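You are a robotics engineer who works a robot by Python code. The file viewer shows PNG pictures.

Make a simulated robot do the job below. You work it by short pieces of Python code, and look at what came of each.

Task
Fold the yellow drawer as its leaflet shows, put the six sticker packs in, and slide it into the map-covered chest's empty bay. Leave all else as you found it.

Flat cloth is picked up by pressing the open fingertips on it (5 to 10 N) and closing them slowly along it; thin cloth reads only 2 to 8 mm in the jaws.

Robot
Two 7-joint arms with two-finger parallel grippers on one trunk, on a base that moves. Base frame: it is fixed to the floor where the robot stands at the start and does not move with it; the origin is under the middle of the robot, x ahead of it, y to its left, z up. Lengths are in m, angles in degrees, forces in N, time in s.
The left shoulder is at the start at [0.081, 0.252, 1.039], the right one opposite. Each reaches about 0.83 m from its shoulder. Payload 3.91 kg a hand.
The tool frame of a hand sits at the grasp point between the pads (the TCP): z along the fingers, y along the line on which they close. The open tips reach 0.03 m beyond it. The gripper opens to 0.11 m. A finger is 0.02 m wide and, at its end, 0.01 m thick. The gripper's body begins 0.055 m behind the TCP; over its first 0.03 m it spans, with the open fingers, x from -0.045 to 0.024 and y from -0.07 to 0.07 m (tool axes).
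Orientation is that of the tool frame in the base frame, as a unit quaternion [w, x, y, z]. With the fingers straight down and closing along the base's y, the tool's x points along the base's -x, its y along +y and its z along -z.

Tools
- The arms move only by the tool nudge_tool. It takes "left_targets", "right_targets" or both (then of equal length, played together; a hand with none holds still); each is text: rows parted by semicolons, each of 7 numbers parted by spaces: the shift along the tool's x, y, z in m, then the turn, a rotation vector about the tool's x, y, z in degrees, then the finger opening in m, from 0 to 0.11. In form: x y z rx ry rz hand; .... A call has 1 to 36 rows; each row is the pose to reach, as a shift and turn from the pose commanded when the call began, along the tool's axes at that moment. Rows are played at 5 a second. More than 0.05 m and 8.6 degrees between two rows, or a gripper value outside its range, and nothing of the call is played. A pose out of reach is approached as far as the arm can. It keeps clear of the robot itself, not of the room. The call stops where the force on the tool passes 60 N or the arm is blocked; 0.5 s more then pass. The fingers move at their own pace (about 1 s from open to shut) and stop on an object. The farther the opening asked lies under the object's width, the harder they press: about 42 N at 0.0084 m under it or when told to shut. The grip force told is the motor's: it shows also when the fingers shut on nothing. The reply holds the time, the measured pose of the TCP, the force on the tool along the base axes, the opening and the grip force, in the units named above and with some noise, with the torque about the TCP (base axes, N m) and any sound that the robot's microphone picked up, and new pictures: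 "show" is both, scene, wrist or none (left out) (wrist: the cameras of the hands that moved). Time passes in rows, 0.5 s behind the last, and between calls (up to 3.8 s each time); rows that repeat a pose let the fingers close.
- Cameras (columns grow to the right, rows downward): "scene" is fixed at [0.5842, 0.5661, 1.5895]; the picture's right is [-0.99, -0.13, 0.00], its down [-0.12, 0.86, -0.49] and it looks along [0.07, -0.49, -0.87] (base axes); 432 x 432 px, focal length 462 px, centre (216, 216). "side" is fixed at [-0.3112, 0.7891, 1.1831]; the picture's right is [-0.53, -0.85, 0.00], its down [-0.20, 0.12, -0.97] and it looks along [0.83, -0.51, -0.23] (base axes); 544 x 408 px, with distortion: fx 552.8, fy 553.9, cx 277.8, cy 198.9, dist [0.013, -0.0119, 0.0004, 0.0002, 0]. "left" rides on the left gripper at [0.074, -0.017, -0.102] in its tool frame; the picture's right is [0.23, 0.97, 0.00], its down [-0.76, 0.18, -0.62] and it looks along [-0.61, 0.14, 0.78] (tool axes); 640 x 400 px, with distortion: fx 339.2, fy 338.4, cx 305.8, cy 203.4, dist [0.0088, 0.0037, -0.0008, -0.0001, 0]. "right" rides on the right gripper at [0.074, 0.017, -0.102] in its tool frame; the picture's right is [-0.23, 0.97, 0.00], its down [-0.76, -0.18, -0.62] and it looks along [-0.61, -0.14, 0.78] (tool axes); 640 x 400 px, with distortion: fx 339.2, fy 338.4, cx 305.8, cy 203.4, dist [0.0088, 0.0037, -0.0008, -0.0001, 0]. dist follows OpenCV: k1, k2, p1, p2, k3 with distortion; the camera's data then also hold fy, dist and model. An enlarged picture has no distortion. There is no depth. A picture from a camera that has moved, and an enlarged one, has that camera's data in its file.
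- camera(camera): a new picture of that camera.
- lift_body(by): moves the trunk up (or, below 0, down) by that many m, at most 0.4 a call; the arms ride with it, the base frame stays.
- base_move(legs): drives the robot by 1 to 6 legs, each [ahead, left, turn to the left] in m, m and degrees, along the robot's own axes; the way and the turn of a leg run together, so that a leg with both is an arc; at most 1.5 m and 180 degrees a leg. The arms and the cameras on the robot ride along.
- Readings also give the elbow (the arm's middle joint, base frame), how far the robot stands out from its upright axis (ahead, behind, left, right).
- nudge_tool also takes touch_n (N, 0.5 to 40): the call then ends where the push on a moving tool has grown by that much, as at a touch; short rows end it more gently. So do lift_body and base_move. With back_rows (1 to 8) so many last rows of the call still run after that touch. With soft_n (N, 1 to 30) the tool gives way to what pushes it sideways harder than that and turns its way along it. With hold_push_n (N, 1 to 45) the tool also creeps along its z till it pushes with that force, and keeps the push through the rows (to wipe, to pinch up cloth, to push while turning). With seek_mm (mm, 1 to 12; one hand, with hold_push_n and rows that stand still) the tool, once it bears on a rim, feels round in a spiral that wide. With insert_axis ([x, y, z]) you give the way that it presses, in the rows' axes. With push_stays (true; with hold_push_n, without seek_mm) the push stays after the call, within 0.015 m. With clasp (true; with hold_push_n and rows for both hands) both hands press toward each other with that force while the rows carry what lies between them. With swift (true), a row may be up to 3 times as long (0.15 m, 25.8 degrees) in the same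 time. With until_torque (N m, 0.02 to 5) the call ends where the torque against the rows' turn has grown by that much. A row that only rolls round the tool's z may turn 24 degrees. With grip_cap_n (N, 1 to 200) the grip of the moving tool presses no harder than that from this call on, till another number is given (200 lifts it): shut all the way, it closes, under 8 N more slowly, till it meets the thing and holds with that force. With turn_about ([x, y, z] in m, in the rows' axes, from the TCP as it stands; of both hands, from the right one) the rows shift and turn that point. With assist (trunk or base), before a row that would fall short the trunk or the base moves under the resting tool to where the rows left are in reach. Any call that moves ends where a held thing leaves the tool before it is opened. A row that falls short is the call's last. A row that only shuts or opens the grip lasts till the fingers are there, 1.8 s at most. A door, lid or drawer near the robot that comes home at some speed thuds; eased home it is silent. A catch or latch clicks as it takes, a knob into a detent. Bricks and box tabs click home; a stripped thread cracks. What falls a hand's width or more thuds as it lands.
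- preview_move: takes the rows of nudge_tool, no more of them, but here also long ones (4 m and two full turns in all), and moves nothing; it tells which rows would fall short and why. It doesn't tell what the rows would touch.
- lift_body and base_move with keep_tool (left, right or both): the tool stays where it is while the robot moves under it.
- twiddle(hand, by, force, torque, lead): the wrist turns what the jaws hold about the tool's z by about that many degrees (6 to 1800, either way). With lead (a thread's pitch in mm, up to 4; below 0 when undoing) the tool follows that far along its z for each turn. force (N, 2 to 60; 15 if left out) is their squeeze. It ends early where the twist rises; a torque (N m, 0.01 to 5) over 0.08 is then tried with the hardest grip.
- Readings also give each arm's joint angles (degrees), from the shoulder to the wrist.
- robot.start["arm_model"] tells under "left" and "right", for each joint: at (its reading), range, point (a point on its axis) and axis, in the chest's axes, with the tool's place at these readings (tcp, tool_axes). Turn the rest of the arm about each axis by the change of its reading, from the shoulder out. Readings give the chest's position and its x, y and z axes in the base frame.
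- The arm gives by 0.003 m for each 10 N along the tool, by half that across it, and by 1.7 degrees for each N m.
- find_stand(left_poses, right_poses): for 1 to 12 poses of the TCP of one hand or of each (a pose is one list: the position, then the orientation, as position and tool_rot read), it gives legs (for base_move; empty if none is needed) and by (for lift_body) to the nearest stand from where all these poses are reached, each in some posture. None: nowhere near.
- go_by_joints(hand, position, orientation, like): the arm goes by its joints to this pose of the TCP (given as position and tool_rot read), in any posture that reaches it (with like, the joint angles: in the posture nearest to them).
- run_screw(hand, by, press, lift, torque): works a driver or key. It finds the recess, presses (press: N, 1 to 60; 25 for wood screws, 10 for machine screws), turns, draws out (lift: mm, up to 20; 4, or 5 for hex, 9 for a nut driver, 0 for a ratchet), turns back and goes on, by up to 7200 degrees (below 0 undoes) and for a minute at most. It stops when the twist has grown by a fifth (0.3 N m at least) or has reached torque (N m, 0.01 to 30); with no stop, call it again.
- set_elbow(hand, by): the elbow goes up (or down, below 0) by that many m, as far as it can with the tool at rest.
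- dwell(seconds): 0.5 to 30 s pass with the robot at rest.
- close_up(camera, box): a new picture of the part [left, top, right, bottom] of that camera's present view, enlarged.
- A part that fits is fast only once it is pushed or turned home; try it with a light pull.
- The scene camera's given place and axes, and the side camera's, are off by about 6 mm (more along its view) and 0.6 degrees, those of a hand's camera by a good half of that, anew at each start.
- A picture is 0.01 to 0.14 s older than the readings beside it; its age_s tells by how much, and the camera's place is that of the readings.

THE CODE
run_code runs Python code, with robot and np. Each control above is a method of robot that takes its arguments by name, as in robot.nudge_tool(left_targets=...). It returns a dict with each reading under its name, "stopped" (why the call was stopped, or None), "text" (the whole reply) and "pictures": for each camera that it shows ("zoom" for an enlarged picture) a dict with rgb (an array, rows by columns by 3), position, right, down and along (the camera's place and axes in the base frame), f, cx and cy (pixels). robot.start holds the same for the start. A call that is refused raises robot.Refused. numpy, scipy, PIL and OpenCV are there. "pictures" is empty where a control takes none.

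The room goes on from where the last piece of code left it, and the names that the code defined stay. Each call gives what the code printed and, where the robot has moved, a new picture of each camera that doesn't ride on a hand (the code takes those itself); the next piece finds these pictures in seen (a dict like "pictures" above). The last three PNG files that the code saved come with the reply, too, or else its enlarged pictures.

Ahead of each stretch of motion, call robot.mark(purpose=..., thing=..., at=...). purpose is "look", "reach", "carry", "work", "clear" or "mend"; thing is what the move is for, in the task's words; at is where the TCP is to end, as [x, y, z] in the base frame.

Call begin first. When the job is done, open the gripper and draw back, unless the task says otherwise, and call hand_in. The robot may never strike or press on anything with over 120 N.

Request:
begin()

```text
The code runs in /workdir/runs/start0.
time: 0.0
left_position: [0.4739, 0.1546, 0.9485]
left_tool_rot: [0.0, -0.001, 1.0, 0.0]
left_contact_force: [0.1, 0.2, -0.3]
left_ft_torque: [0.02, -0.01, 0.0]
left_opening: 0.1101
left_grasp_force: 0.1
left_joint angles: [114.8, 33.6, -60.9, 109.8, -88.9, 115.2, -105.4]
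left_elbow: [0.3691, 0.4147, 1.0091]
right_position: [0.4061, -0.1447, 0.9661]
right_tool_rot: [0.0, 0.0, 1.0, 0.0]
right_contact_force: [0.1, -0.1, 0.5]
right_ft_torque: [-0.01, 0.03, 0.05]
right_opening: 0.1099
right_grasp_force: 0.0
right_joint angles: [117.2, 34.6, -59.9, 122.0, -80.0, 115.2, -91.7]
right_elbow: [0.37, -0.4201, 1.0223]
trunk travel left (down, up): [-0.3, 0.214]
robot x, y, heading: [-0.0022, -0.0023, -0.2]
stands out: [0.52, 0.316, 0.489, 0.494]
chest position: [0.064, -0.0, 1.0487]
chest axes: [[0.8328, 0.0, -0.5536], [0.0, 1.0, 0.0], [0.5536, 0.0, 0.8328]]
at 0 s; pictures: scene, side
```

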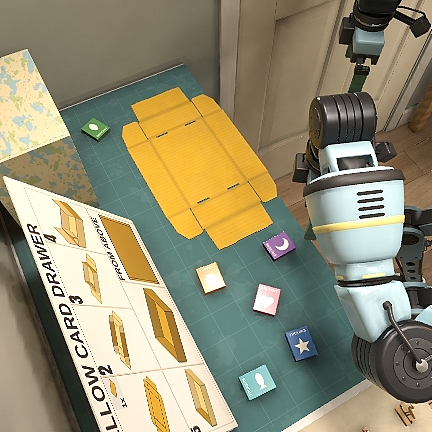

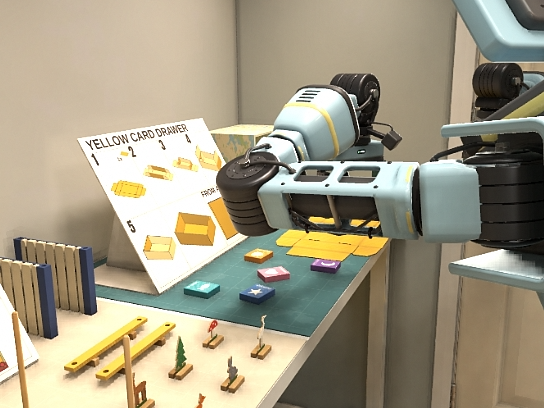

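```python
import numpy as np, cv2, json
from PIL import Image
print(robot.start.keys())
print(robot.start['arm_model'])
def save(p,name):
    Image.fromarray(p['rgb']).save(name)
r=robot.close_up(camera='side',box=[70,110,250,300])
print(r['text'])
z=r['pictures']['zoom']; print({k:v for k,v in z.items() if k!='rgb'}, z['rgb'].shape)
save(z,'z1.png')
r=robot.camera(camera='left'); save(r['pictures']['left'],'l.png'); L0=r['pictures']['left']
r=robot.camera(camera='right'); save(r['pictures']['right'],'r.png'); R0=r['pictures']['right']
print({k:v for k,v in L0.items() if k!='rgb'})
```

```text
dict_keys(['stopped', 'text', 'time', 'left_position', 'left_tool_rot', 'left_contact_force', 'left_ft_torque', 'left_opening', 'left_grasp_force', 'left_joint angles', 'left_elbow', 'right_position', 'right_tool_rot', 'right_contact_force', 'right_ft_torque', 'right_opening', 'right_grasp_force', 'right_joint angles', 'right_elbow', 'trunk travel left (down, up)', 'robot x, y, heading', 'stands out', 'chest position', 'chest axes', 'pictures', 'arm_model'])
{'left': {'at': [114.76, 33.65, -60.92, 109.81, -88.89, 115.16, -105.4], 'range': [[-66.0, 170.0], [-23.0, 147.0], [-147.0, 147.0], [2.0, 144.0], [-164.0, 164.0], [-115.0, 115.0], [-172.0, 172.0]], 'point': [[0.02, 0.182, 0.0], [0.02, 0.252, 0.0], [0.0955, 0.3073, 0.0348], [0.2787, 0.4146, 0.1354], [0.299, 0.3371, 0.1997], [0.2919, 0.1549, 0.3016], [0.3224, 0.1549, 0.2558]], 'axis': [[0.0, -1.0, 0.0], [-0.4189, 0.0, 0.908], [-0.7559, -0.5541, -0.3487], [0.6106, -0.4045, -0.6808], [0.034, 0.8723, -0.4878], [0.8029, 0.2668, 0.5331], [-0.5532, 0.0, 0.8331]], 'slides': [False, False, False, False, False, False, False], 'tcp': [0.397, 0.1549, 0.1433], 'tool_axes': [[-0.8331, -0.0013, -0.5532], [-0.0011, 1.0, -0.0008], [0.5532, 0.0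, -0.8331]]}, 'right': {'at': [117.21, 34.56, -59.88, 122.01, -80.0, 115.16, -91.73], 'range': [[-66.0, 170.0], [-23.0, 147.0], [-147.0, 147.0], [2.0, 144.0], [-164.0, 164.0], [-115.0, 115.0], [-172.0, 172.0]], 'point': [[0.02, -0.182, 0.0], [0.02, -0.252, 0.0], [0.0931, -0.3086, 0.0376], [0.27, -0.4194, 0.1454], [0.271, -0.3336, 0.202], [0.2265, -0.1446, 0.2791], [0.257, -0.1446, 0.2333]], 'axis': [[0.0, -1.0, 0.0], [0.4572, 0.0, -0.8894], [0.7324, -0.5673, 0.3765], [-0.6486, -0.4133, 0.6391], [-0.2127, 0.9047, 0.3691], [-0.8323, 0.0302, -0.5536], [0.5538, 0.0, -0.8326]], 'slides': [False, False, False, False, False, False, False], 'tcp': [0.3318, -0.1446, 0.1209], 'tool_axes': [[-0.8326, 0.0, -0.5538], [0.0, 1.0, 0.0], [0.5538, 0.0, -0.8326]]}}
2.16 times; it has an f, cx and cy of its own
{'position': array([-0.3112,  0.7891,  1.1831]), 'right': array([-0.5271, -0.8498,  0.    ]), 'down': array([-0.1995,  0.1237, -0.9721]), 'along': array([ 0.8261, -0.5123, -0.2348]), 'f': 1194.6, 'cx': 526.1, 'cy': 191.6, 'age_s': 0.102} (410, 544, 3)
{'position': array([0.4002, 0.1376, 1.0506]), 'right': array([-2.280e-01,  9.736e-01,  3.000e-04]), 'down': array([0.7623, 0.1783, 0.6221]), 'along': array([ 0.6057,  0.142 , -0.7829]), 'f': 339.2, 'cx': 305.8, 'cy': 203.4, 'fy': 338.4, 'dist': array([ 0.0088,  0.0037, -0.0008, -0.0001,  0.    ]), 'model': 'radial', 'age_s': 0.083}
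at 0 s; pictures: z1.png, l.png, r.png
```

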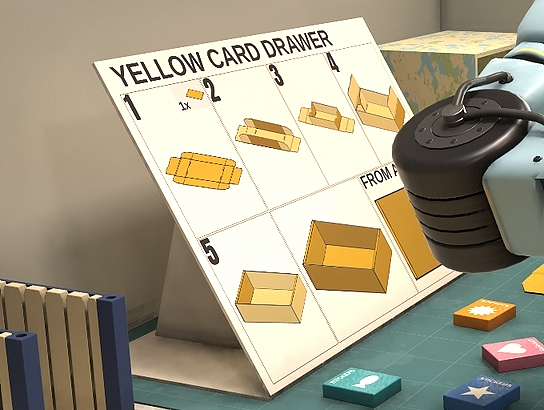

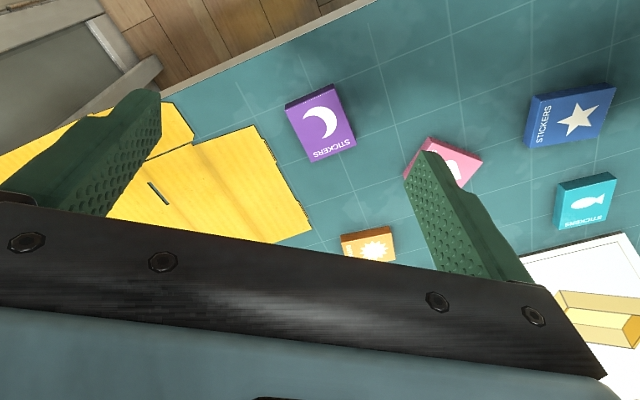

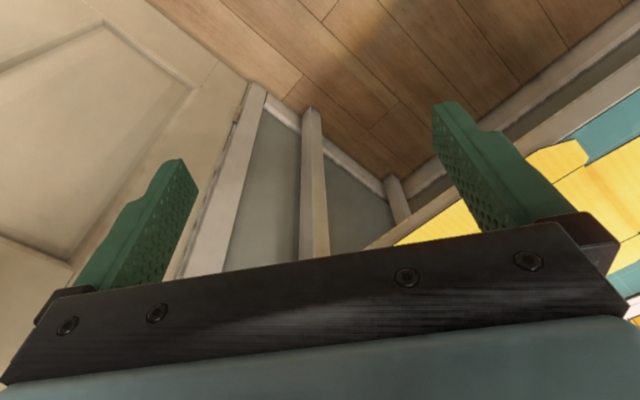

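```python
def zoom(cam,box,name=None,scale=None):
    r=robot.close_up(camera=cam,box=box)
    z=r['pictures']['zoom']
    if name:
        im=Image.fromarray(z['rgb'])
        if scale: im=im.resize((int(im.width*scale),int(im.height*scale)),Image.LANCZOS)
        im.save(name)
    return z
z1=zoom('side',[100,145,190,212],'z1.png',2)
z2=zoom('side',[150,130,240,197],'z2.png',2)
z3=zoom('side',[135,195,245,277],'z3.png',2)
```

```text
at 0 s; pictures: z1.png, z2.png, z3.png
```

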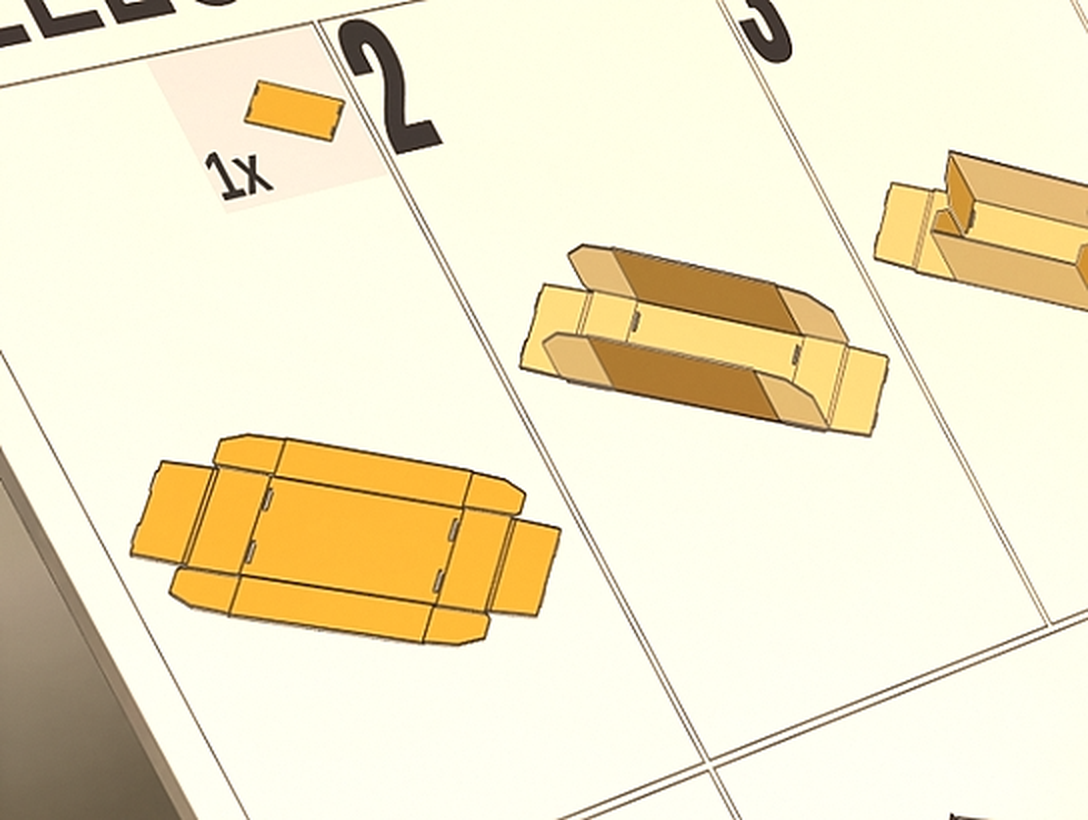

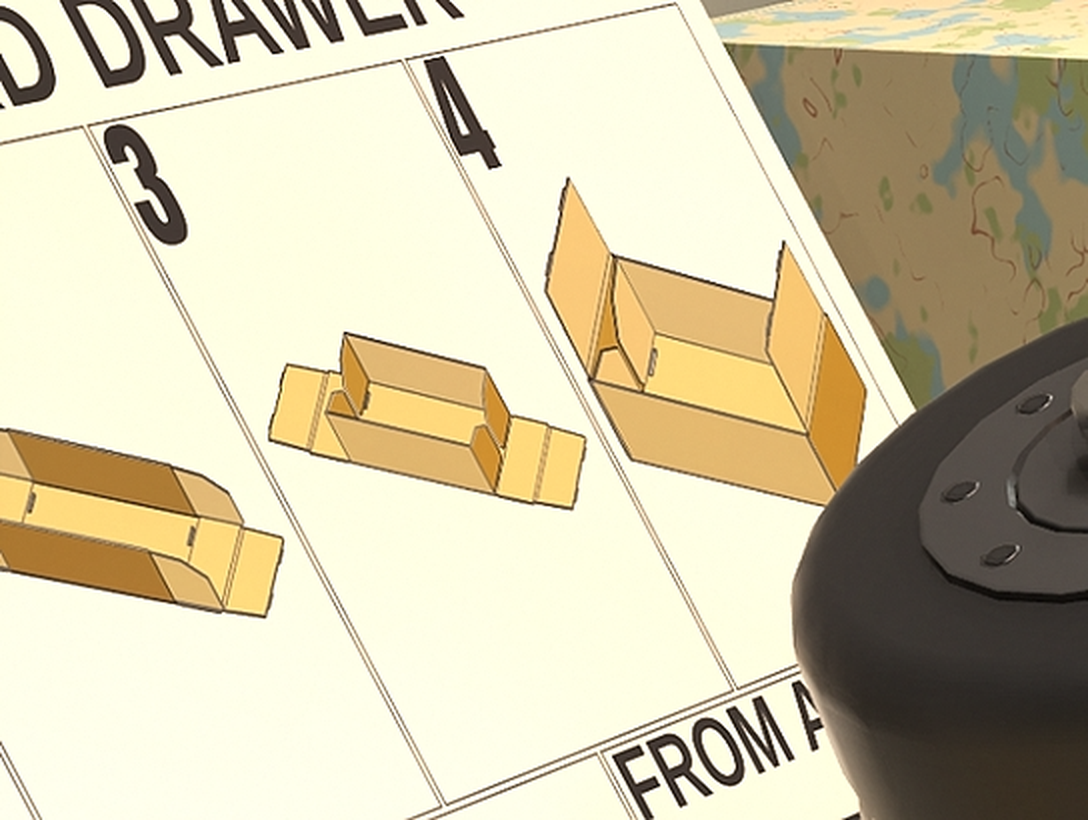

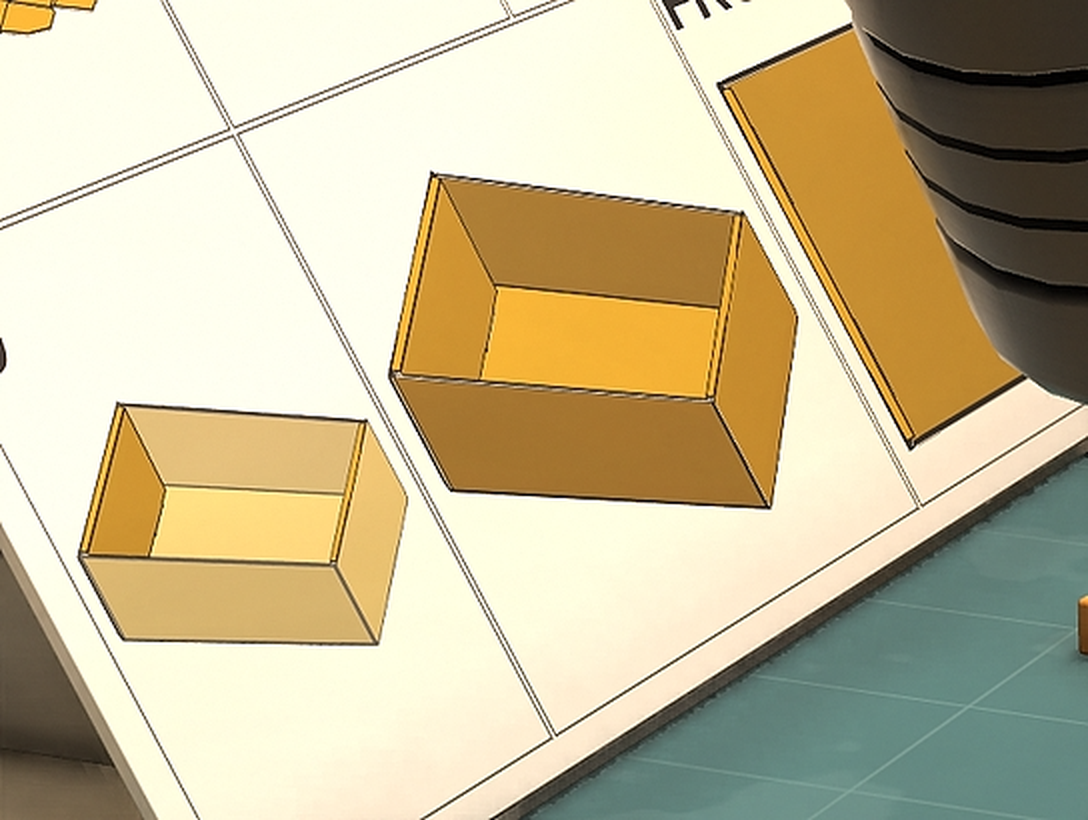

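```python
a=zoom('scene',[30,180,150,300]); b=zoom('scene',[70,280,220,430]); 
Image.fromarray(a['rgb']).rotate(-105,Image.BICUBIC,expand=True).resize((1000,1000),Image.LANCZOS).save('z1.png')
Image.fromarray(b['rgb']).rotate(-105,Image.BICUBIC,expand=True).resize((1000,1000),Image.LANCZOS).save('z2.png')
blank=zoom('scene',[110,75,290,255],'z3.png',2.3)
```

```text
at 0 s; pictures: z1.png, z2.png, z3.png
```

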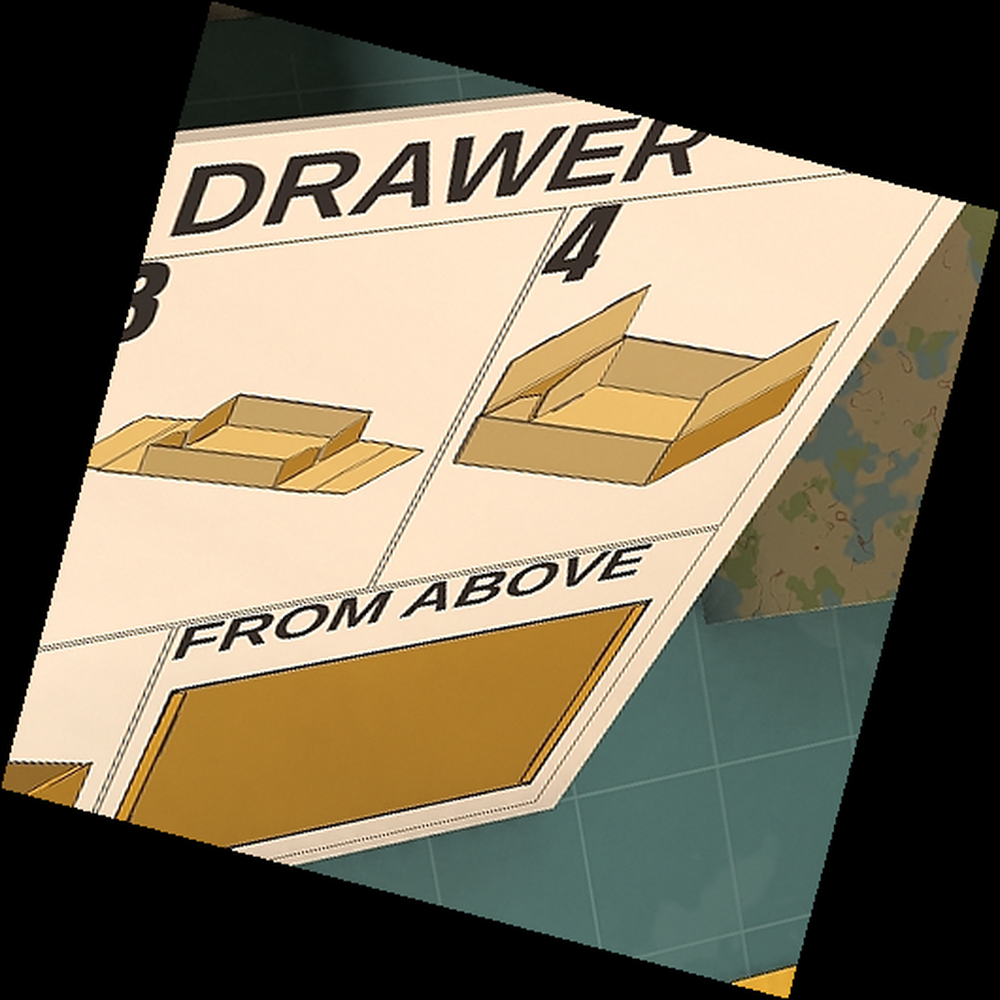

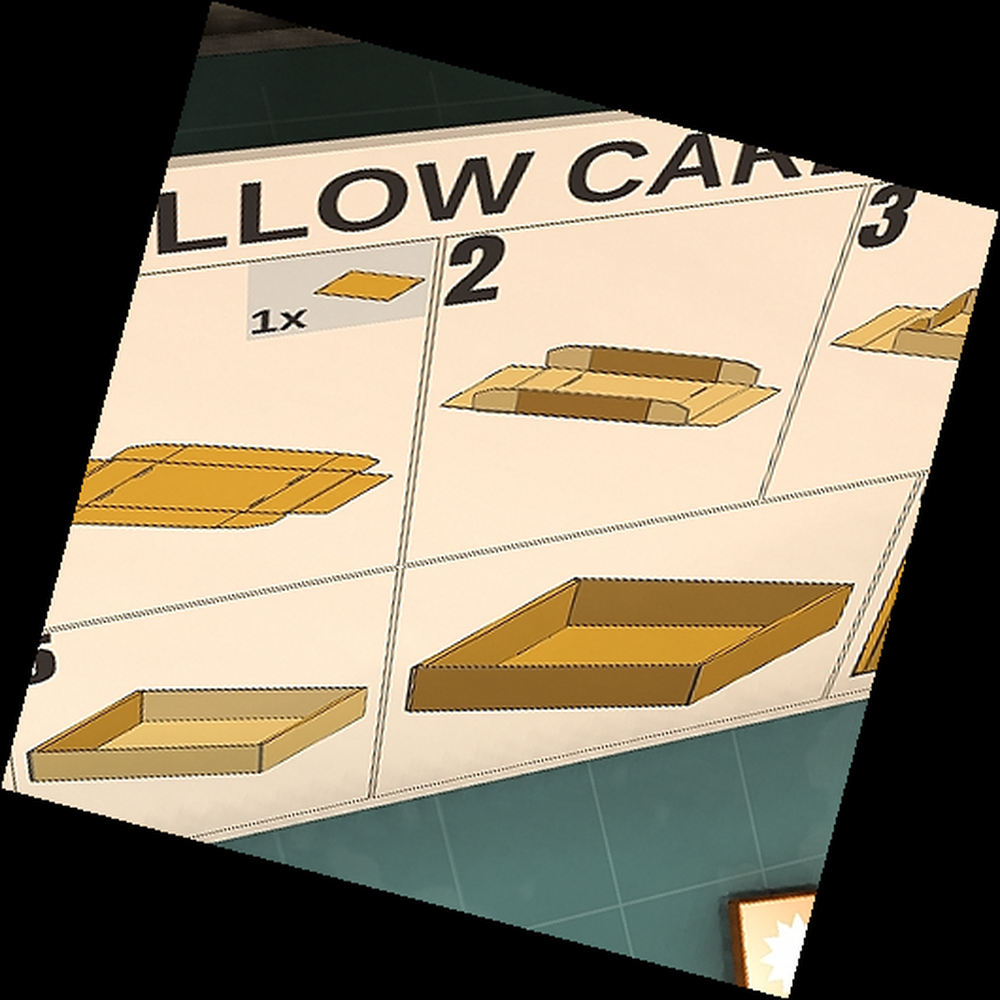

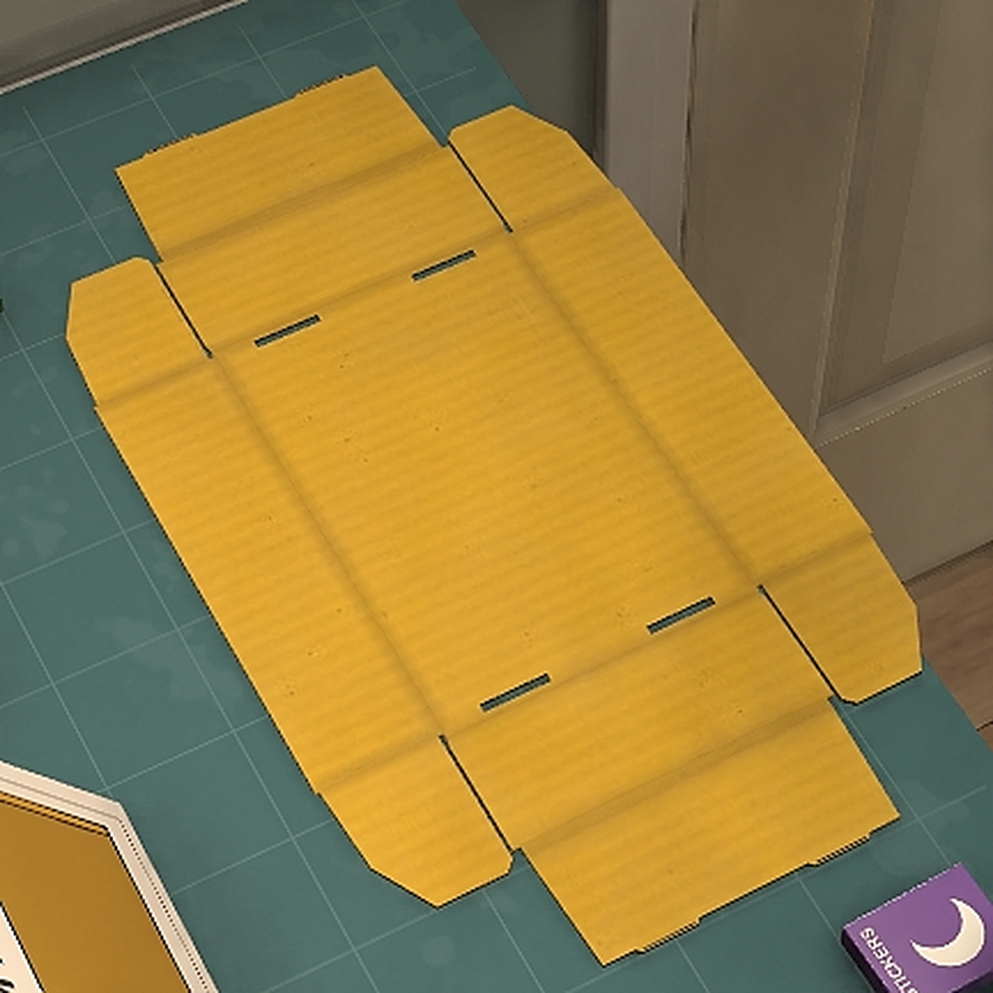

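```python
sblank=zoom('side',[270,195,400,292],'z1.png',2)
chest=zoom('scene',[0,40,180,220],'z2.png',2.3)
packs=zoom('scene',[170,220,350,400],'z3.png',2.3)
for z in (blank,sblank,chest,packs): print({k:v for k,v in z.items() if k!='rgb'}, z['rgb'].shape)
```

```text
{'position': array([0.5842, 0.5661, 1.5895]), 'right': array([-0.9912, -0.1324,  0.    ]), 'down': array([-0.1152,  0.8627, -0.4924]), 'along': array([ 0.0652, -0.4881, -0.8704]), 'f': 1109.9, 'cx': 254.4, 'cy': 338.4, 'age_s': 0.1} (432, 432, 3)
{'position': array([-0.3112,  0.7891,  1.1831]), 'right': array([-0.5271, -0.8498,  0.    ]), 'down': array([-0.1995,  0.1237, -0.9721]), 'along': array([ 0.8261, -0.5123, -0.2348]), 'f': 2315.4, 'cx': 32.5, 'cy': 18.5, 'age_s': 0.102} (410, 544, 3)
{'position': array([0.5842, 0.5661, 1.5895]), 'right': array([-0.9912, -0.1324,  0.    ]), 'down': array([-0.1152,  0.8627, -0.4924]), 'along': array([ 0.0652, -0.4881, -0.8704]), 'f': 1109.9, 'cx': 518.4, 'cy': 422.4, 'age_s': 0.1} (432, 432, 3)
{'position': array([0.5842, 0.5661, 1.5895]), 'right': array([-0.9912, -0.1324,  0.    ]), 'down': array([-0.1152,  0.8627, -0.4924]), 'along': array([ 0.0652, -0.4881, -0.8704]), 'f': 1109.9, 'cx': 110.4, 'cy': -9.6, 'age_s': 0.1} (432, 432, 3)
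at 0 s; pictures: z1.png, z2.png, z3.png
```

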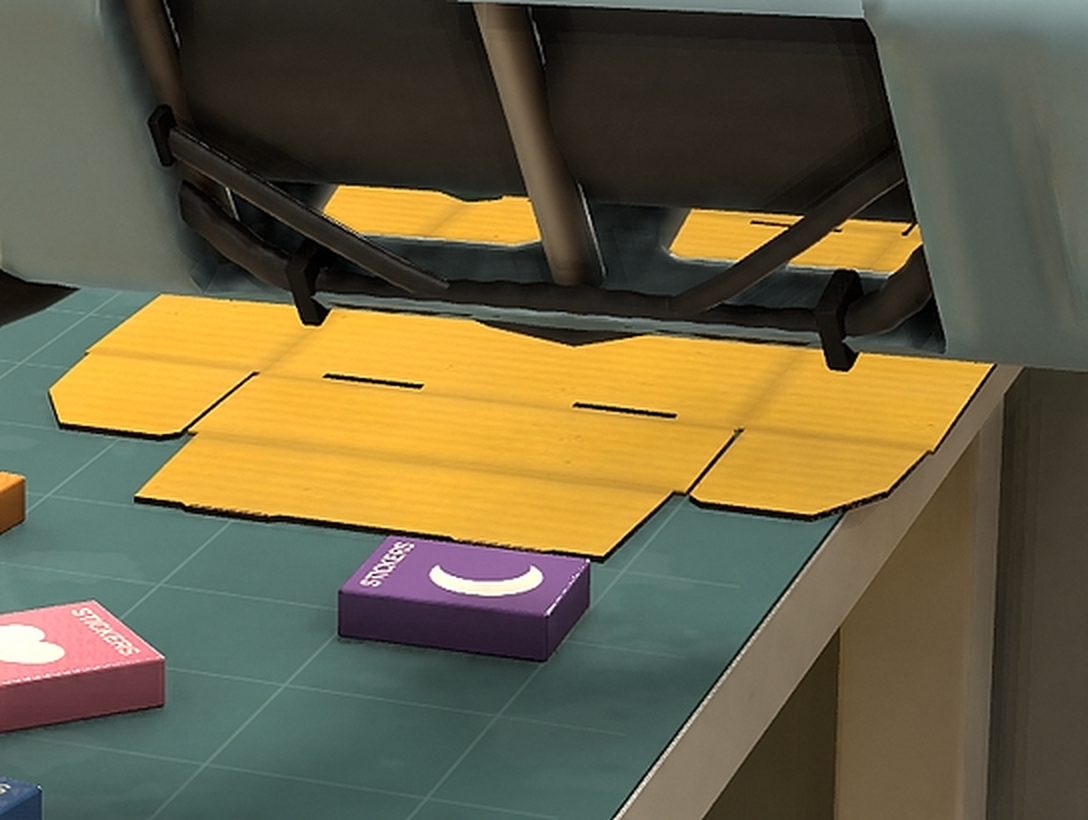

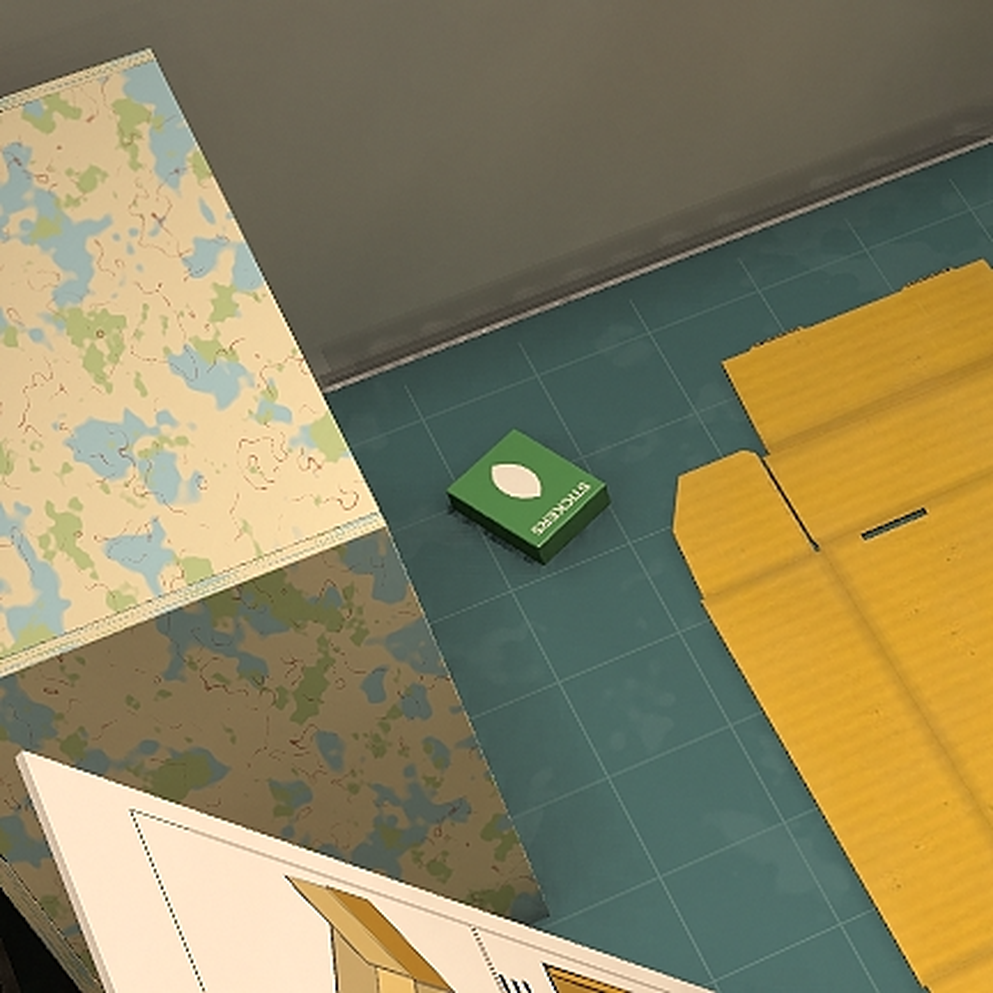

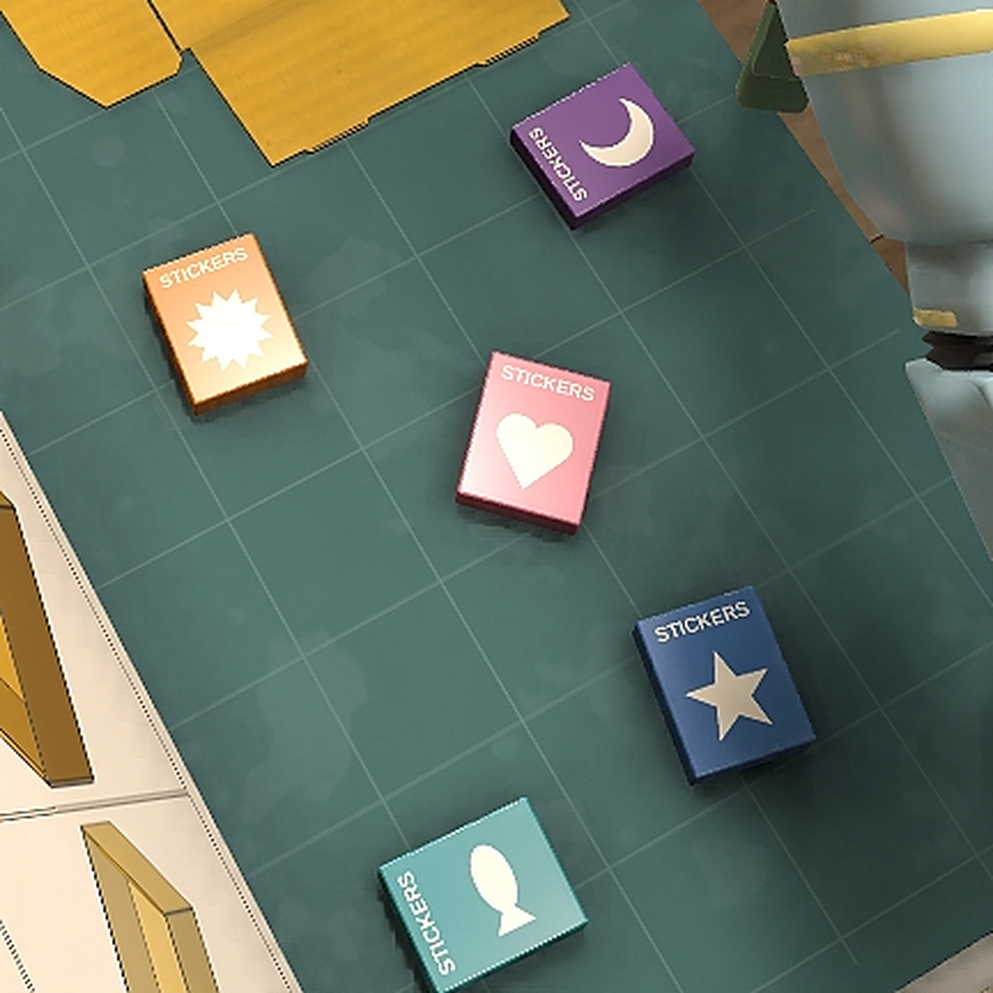

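```python
def ray(p,u,v,scale=1):
    # u,v in a picture scaled by 'scale'
    u=(u+0.5)/scale-0.5; v=(v+0.5)/scale-0.5
    fx=p['f']; fy=p.get('fy',fx)
    if 'dist' in p:
        K=np.array([[fx,0,p['cx']],[0,fy,p['cy']],[0,0,1]])
        x,y=cv2.undistortPoints(np.array([[[u,v]]],float),K,np.array(p['dist']))[0,0]
    else:
        x=(u-p['cx'])/fx; y=(v-p['cy'])/fy
    d=np.array(p['along'])+x*np.array(p['right'])+y*np.array(p['down'])
    return np.array(p['position']),d/np.linalg.norm(d)
def tri(*rays):
    A=np.zeros((3,3));b=np.zeros(3)
    for o,d in rays:
        M=np.eye(3)-np.outer(d,d);A+=M;b+=M@o
    X=np.linalg.solve(A,b)
    return X,[float(np.linalg.norm(np.cross(X-o,d))) for o,d in rays]
def onz(r,z):
    o,d=r; return o+d*(z-o[2])/d[2]
def proj(p,X,scale=1):
    X=np.atleast_2d(X)-np.array(p['position'])
    z=X@np.array(p['along']); x=X@np.array(p['right'])/z; y=X@np.array(p['down'])/z
    if 'dist' in p:
        k1,k2,p1,p2,k3=p['dist']; r2=x*x+y*y; k=1+k1*r2+k2*r2*r2
        x,y=x*k+2*p1*x*y+p2*(r2+2*x*x), y*k+p1*(r2+2*y*y)+2*p2*x*y
    u=x*p['f']+p['cx']; v=y*p.get('fy',p['f'])+p['cy']
    return np.c_[(u+0.5)*scale-0.5,(v+0.5)*scale-0.5]
np.set_printoptions(precision=4,suppress=True,linewidth=150)
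pairs=[((603,963),(136,496),(312,229)),((900,818),(604,555),(254,124)),((443,738),(256,373),None),((761,587),(740,431),None),((438,905),(60,424),None),((921,671),(813,515),(173,103))]
for a,b,c in pairs:
    rs=[ray(blank,*a,2.3),ray(sblank,*b,2)]
    print(tri(*rs), tri(rs[0],ray(L0,*c)) if c else '', tri(rs[1],ray(L0,*c)) if c else '')
```

```text
(array([0.6274, 0.1886, 0.7933]), [0.0023989957735722923, 0.002398995773572301]) (array([0.6268, 0.1956, 0.7995]), [0.0018535951315515223, 0.0018535951315515606]) (array([0.62  , 0.1941, 0.8003]), [0.0038175277482596004, 0.003817527748259657])
(array([0.5295, 0.1169, 0.7933]), [0.0036005953120867656, 0.0036005953120864403]) (array([0.5298, 0.1227, 0.7935]), [0.0021710754118732583, 0.0021710754118733173]) (array([0.5224, 0.1224, 0.7995]), [0.003219015833361986, 0.0032190158333620113])
(array([0.6962, 0.1061, 0.793 ]), [0.003168171245954171, 0.0031681712459541646])  
(array([0.5883, 0.0246, 0.7922]), [0.0034333046443670856, 0.003433304644367224])  
(array([0.6875, 0.174 , 0.7931]), [0.00230533328510845, 0.00230533328510806])  
(array([0.526 , 0.0535, 0.7925]), [0.0038818742912937725, 0.0038818742912936394]) (array([0.5271, 0.0583, 0.7911]), [0.0014279756987296403, 0.0014279756987296375]) (array([0.5201, 0.0592, 0.7981]), [0.003607808219755057, 0.0036078082197551283])
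at 0 s; pictures: none, as the robot has not moved
```

```python
ZT=0.795
def ortho(p,z,x0,x1,y0,y1,res=0.0008,grid=0.05,O=None,ang=0):
    # picture: up=+x, left=+y (in the frame O,ang)
    xs=np.arange(x1,x0,-res); ys=np.arange(y1,y0,-res)
    XX,YY=np.meshgrid(xs,ys,indexing='ij')
    c,s=np.cos(np.radians(ang)),np.sin(np.radians(ang))
    O=np.zeros(2) if O is None else O
    P=np.c_[O[0]+c*XX.ravel()-s*YY.ravel(),O[1]+s*XX.ravel()+c*YY.ravel(),np.full(XX.size,z)]
    uv=proj(p,P).astype(np.float32)
    im=cv2.remap(p['rgb'],uv[:,0].reshape(XX.shape),uv[:,1].reshape(XX.shape),cv2.INTER_CUBIC).copy()
    if grid:
        for x in np.arange(np.ceil(x0/grid)*grid,x1,grid):
            r=int(round((x1-x)/res)); cv2.line(im,(0,r),(14,r),(255,255,255),1); cv2.putText(im,'%.2f'%x,(16,r+4),0,0.4,(255,255,255),1)
            for y in np.arange(np.ceil(y0/grid)*grid,y1,grid):
                cc=int(round((y1-y)/res)); cv2.drawMarker(im,(cc,r),(255,0,0),cv2.MARKER_CROSS,5,1)
        for y in np.arange(np.ceil(y0/grid)*grid,y1,grid):
            cc=int(round((y1-y)/res)); cv2.putText(im,'%.2f'%y,(cc-14,12),0,0.4,(255,255,255),1)
    return im
S0=robot.camera(camera='scene')['pictures']['scene']
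Image.fromarray(ortho(S0,ZT,0.3,1.2,-0.45,0.65,0.001)).save('z1.png')
pts=dict(c_near_far=(443,738),c_near_rob=(761,587),c_far_far=(210,355),c_far_rob=(511,231),
 tipNf=(603,963),tipNr=(900,818),tipFf=(116,169),tipFr=(377,66),
 sideF_N=(317,793),sideF_F=(95,408),sideR_N=(872,533),sideR_F=(620,188),
 earFN1=(367,866),earFN2=(438,905),earFN3=(509,873),earFN4=(514,852),
 earRN1=(916,605),earRN2=(921,671),earRN3=(855,701),earRN4=(835,696),
 topNf=(523,849),topNr=(828,700),topFf=(162,261),topFr=(445,146),
 slot1a=(482,707),slot1b=(549,677),slot2a=(649,630),slot2b=(714,601),slot3a=(256,344),slot3b=(319,318),slot4a=(413,278),slot4b=(474,254),
 edge1=(455,0),edge2=(526,108),edge3=(925,660),edge4=(975,730),tab1=(640,953),tab2=(700,922),tab3=(815,865),tab4=(870,838))
W={k:onz(ray(blank,*v,2.3),ZT) for k,v in pts.items()}
C=(W['c_near_far']+W['c_near_rob']+W['c_far_far']+W['c_far_rob'])/4
dv=(W['c_near_far']+W['c_near_rob']-W['c_far_far']-W['c_far_rob']); ang=np.degrees(np.arctan2(dv[1],dv[0]))-90
print(C,ang)
def Rz(a):
    a=np.radians(a); return np.array([[np.cos(a),-np.sin(a),0],[np.sin(a),np.cos(a),0],[0,0,1]])
for k,v in W.items(): print(k,v,Rz(ang).T@(v-C))
Image.fromarray(ortho(blank,ZT,-0.16,0.16,-0.25,0.25,0.0005,O=C[:2],ang=ang)).save('z2.png')
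```

```text
[ 0.7027 -0.0097  0.795 ] 36.49787320276634
c_near_far [0.697  0.1105 0.795 ] [0.067  0.1001 0.    ]
c_near_rob [0.5898 0.0303 0.795 ] [-0.067   0.0993  0.    ]
c_far_far [ 0.8162 -0.0504  0.795 ] [ 0.0671 -0.1001  0.    ]
c_far_rob [ 0.7078 -0.1294  0.795 ] [-0.0671 -0.0992  0.    ]
tipNf [0.6282 0.1918 0.795 ] [0.06   0.2063 0.    ]
tipNr [0.5312 0.1216 0.795 ] [-0.0598  0.2076 -0.    ]
tipFf [ 0.8746 -0.1409  0.795 ] [ 0.0602 -0.2077  0.    ]
tipFr [ 0.7776 -0.2125  0.795 ] [-0.0604 -0.2076  0.    ]
sideF_N [0.7379 0.1389 0.795 ] [0.1168 0.0986 0.    ]
sideF_F [ 0.8552 -0.0187  0.795 ] [ 0.1173 -0.0979  0.    ]
sideR_N [0.5506 0.0003 0.795 ] [-0.1163  0.0985  0.    ]
sideR_F [ 0.6667 -0.1582  0.795 ] [-0.1172 -0.098   0.    ]
earFN1 [0.7151 0.1655 0.795 ] [0.1142 0.1335 0.    ]
earFN2 [0.688  0.1773 0.795 ] [0.0994 0.1591 0.    ]
earFN3 [0.6654 0.1616 0.795 ] [0.0719 0.16   0.    ]
earFN4 [0.6648 0.1532 0.795 ] [0.0665 0.1535 0.    ]
earRN1 [0.5318 0.0306 0.795 ] [-0.1134  0.1341  0.    ]
earRN2 [0.528  0.0593 0.795 ] [-0.0994  0.1594  0.    ]
earRN3 [0.5509 0.0753 0.795 ] [-0.0714  0.1586  0.    ]
earRN4 [0.5583 0.0741 0.795 ] [-0.0662  0.1533  0.    ]
topNf [0.6619 0.1516 0.795 ] [0.0631 0.1539 0.    ]
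topNr [0.5607 0.0762 0.795 ] [-0.063   0.1535  0.    ]
topFf [ 0.8452 -0.095   0.795 ] [ 0.0638 -0.1534  0.    ]
topFr [ 0.7418 -0.1715  0.795 ] [-0.0648 -0.1533  0.    ]
slot1a [0.6851 0.0958 0.795 ] [0.0486 0.0953 0.    ]
slot1b [0.6627 0.0799 0.795 ] [0.0212 0.0958 0.    ]
slot2a [0.6289 0.0547 0.795 ] [-0.021   0.0957  0.    ]
slot2b [0.6065 0.0388 0.795 ] [-0.0485  0.0962  0.    ]
slot3a [ 0.7992 -0.0582  0.795 ] [ 0.0488 -0.0964  0.    ]
slot3b [ 0.7769 -0.0744  0.795 ] [ 0.0212 -0.0962  0.    ]
slot4a [ 0.7432 -0.0997  0.795 ] [-0.0209 -0.0965  0.    ]
slot4b [ 0.7209 -0.1154  0.795 ] [-0.0482 -0.0957  0.    ]
edge1 [ 0.7509 -0.2553  0.795 ] [-0.1073 -0.2261  0.    ]
edge2 [ 0.7115 -0.1971  0.795 ] [-0.1044 -0.1558  0.    ]
edge3 [0.5269 0.0543 0.795 ] [-0.1032  0.1561  0.    ]
edge4 [0.5069 0.0818 0.795 ] [-0.1029  0.19    0.    ]
tab1 [0.6161 0.1863 0.795 ] [0.047  0.2091 0.    ]
tab2 [0.5969 0.1718 0.795 ] [0.023  0.2088 0.    ]
tab3 [0.5594 0.1443 0.795 ] [-0.0236  0.209   0.    ]
tab4 [0.5411 0.131  0.795 ] [-0.0462  0.2092  0.    ]
at 0 s; pictures: z1.png, z2.png
```

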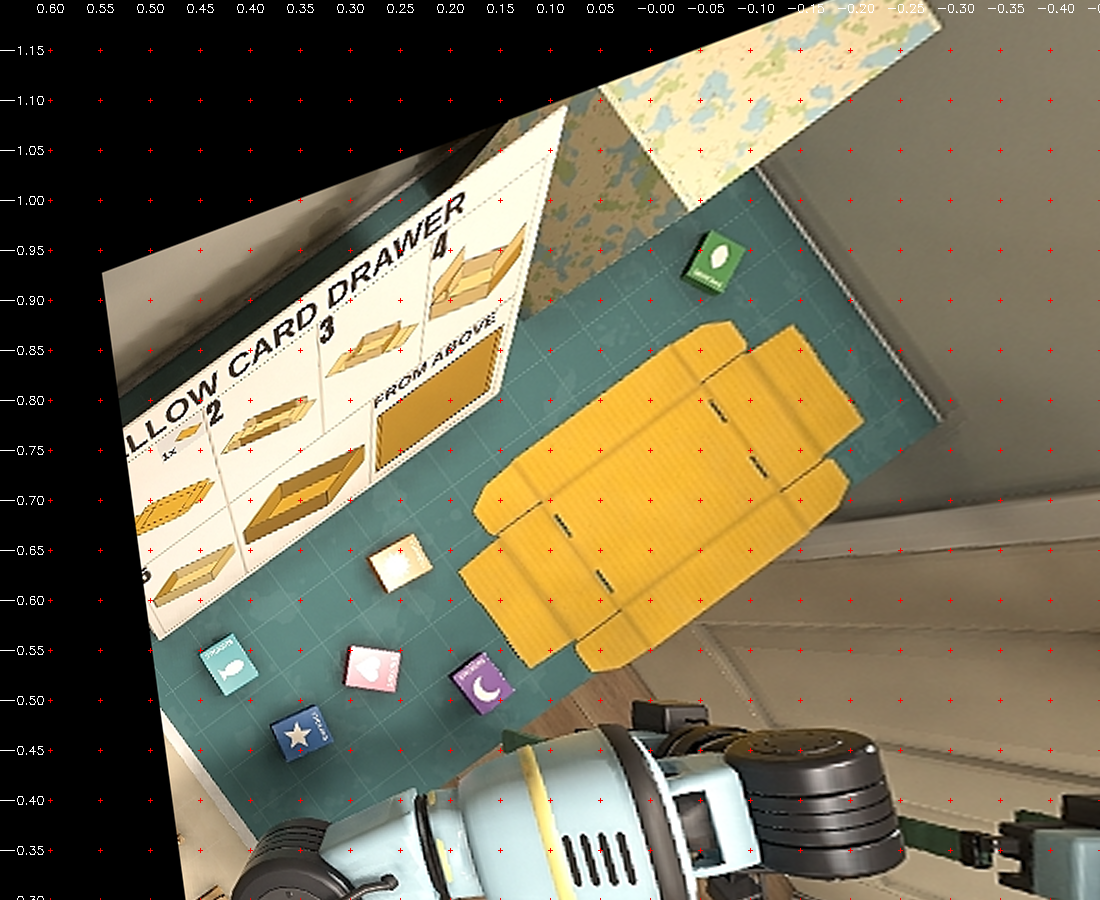

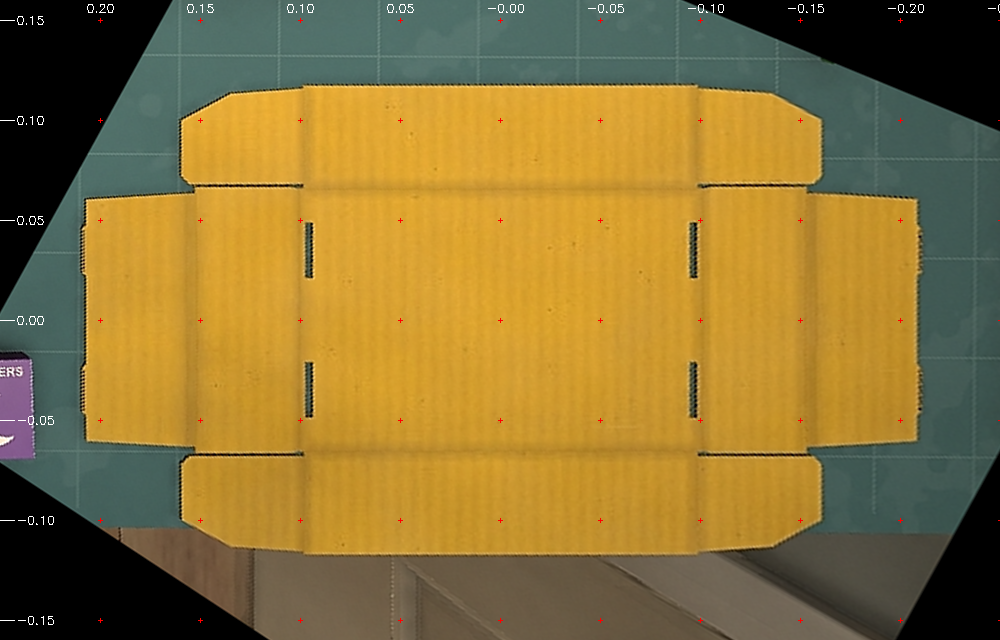

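```python
ANG=36.5; O=np.array([C[0],C[1],ZT]); RT=Rz(ANG)
def toL(X): return (np.asarray(X)-O)@RT
def toB(x): return np.asarray(x)@RT.T+O
b=onz(ray(chest,549,915,2.3),ZT); print('chest FL bottom',toL(b))
o,d=ray(chest,385,525,2.3); t=np.dot(b[:2]-o[:2],d[:2])/np.dot(d[:2],d[:2]); top=o+t*d; print('top',toL(top))
for uv in [(152,48),(0,100),(0,675)]: print(toL(onz(ray(chest,*uv,2.3),top[2])))
print('table right edge',toL(onz(ray(chest,330,388,2.3),ZT)),toL(onz(ray(chest,990,138,2.3),ZT)))
# floor baseboard from right cam
for uv in [(283,100),(385,178),(250,82),(130,0),(400,175),(620,0)]: print('floor',uv,toL(onz(ray(R0,*uv),0)))
for uv in [(280,186),(300,176),(410,125),(432,115)]: print('floor scene',uv,toL(onz(ray(S0,*uv),0)))
print('robot',toL([0,0,0]),'elbow',toL(robot.start['right_elbow']))
PH=0.016
pk={'green':(chest,[(514,430),(607,484),(541,548),(448,492)]),'purple':(packs,[(630,64),(693,151),(575,217),(511,128)]),'orange':(packs,[(142,272),(254,233),(308,362),(195,402)]),'pink':(packs,[(493,351),(611,381),(579,526),(456,492)]),'blue':(packs,[(636,622),(751,587),(816,739),(699,777)]),'teal':(packs,[(380,866),(526,798),(589,920),(441,992)])}
for k,(p,c) in pk.items():
    q=np.array([toL(onz(ray(p,*uv,2.3),ZT+PH)) for uv in c]); print(k,q.mean(0),np.linalg.norm(q-np.roll(q,1,0),axis=1))
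print('leaflet',toL(onz(ray(S0,150,220),ZT)),toL(onz(ray(S0,236,425),ZT)))
side0=robot.camera(camera='side')['pictures']['side']
print('leaflet top',[toL(tri(ray(S0,4,177),ray(side0,203,118))[0]),tri(ray(S0,4,177),ray(side0,203,118))[1]])
zoom('scene',[312,120,432,330],'z1.png',2)
zoom('side',[360,200,544,408],'z2.png',2)
zoom('scene',[270,0,432,200],'z3.png',2)
```

```text
chest FL bottom [0.2228 0.0063 0.    ]
top [0.222  0.0063 0.2186]
[ 0.2197 -0.2189  0.2186]
[ 0.2699 -0.219   0.2186]
[0.3339 0.0052 0.2186]
table right edge [ 0.2072 -0.2728 -0.    ] [-0.0951 -0.2713  0.    ]
floor (283, 100) [-0.1478 -0.2448 -0.795 ]
floor (385, 178) [ 0.3358 -0.2343 -0.795 ]
floor (250, 82) [-0.262  -0.2662 -0.795 ]
floor (130, 0) [-0.6342 -0.2948 -0.795 ]
floor (400, 175) [ 0.3685 -0.1885 -0.795 ]
floor (620, 0) [ 0.3766  0.5604 -0.795 ]
floor scene (280, 186) [-0.4852 -0.2509 -0.795 ]
floor scene (300, 176) [-0.5847 -0.2525 -0.795 ]
floor scene (410, 125) [-1.1663 -0.2442 -0.795 ]
floor scene (432, 115) [-1.2918 -0.2415 -0.795 ]
robot [-0.5591  0.4258 -0.795 ] elbow [-0.5115 -0.132   0.2273]
green [ 0.1577 -0.1696  0.016 ] [0.0385 0.0488 0.0387 0.0487]
purple [-0.0383  0.2593  0.016 ] [0.0487 0.0381 0.0479 0.0384]
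orange [0.1041 0.2538 0.016 ] [0.0484 0.0394 0.0485 0.0388]
pink [0.0373 0.3373 0.016 ] [0.0491 0.0389 0.0496 0.0396]
blue [0.0276 0.4307 0.016 ] [0.0489 0.0379 0.0485 0.0377]
teal [0.1238 0.448  0.016 ] [0.0384 0.0479 0.0381 0.0478]
leaflet [0.148  0.0851 0.    ] [0.1849 0.4855 0.    ]
leaflet top [array([0.3258, 0.0705, 0.2633]), [0.004562530446357557, 0.0045625304463575555]]
at 0 s; pictures: z1.png, z2.png, z3.png
```

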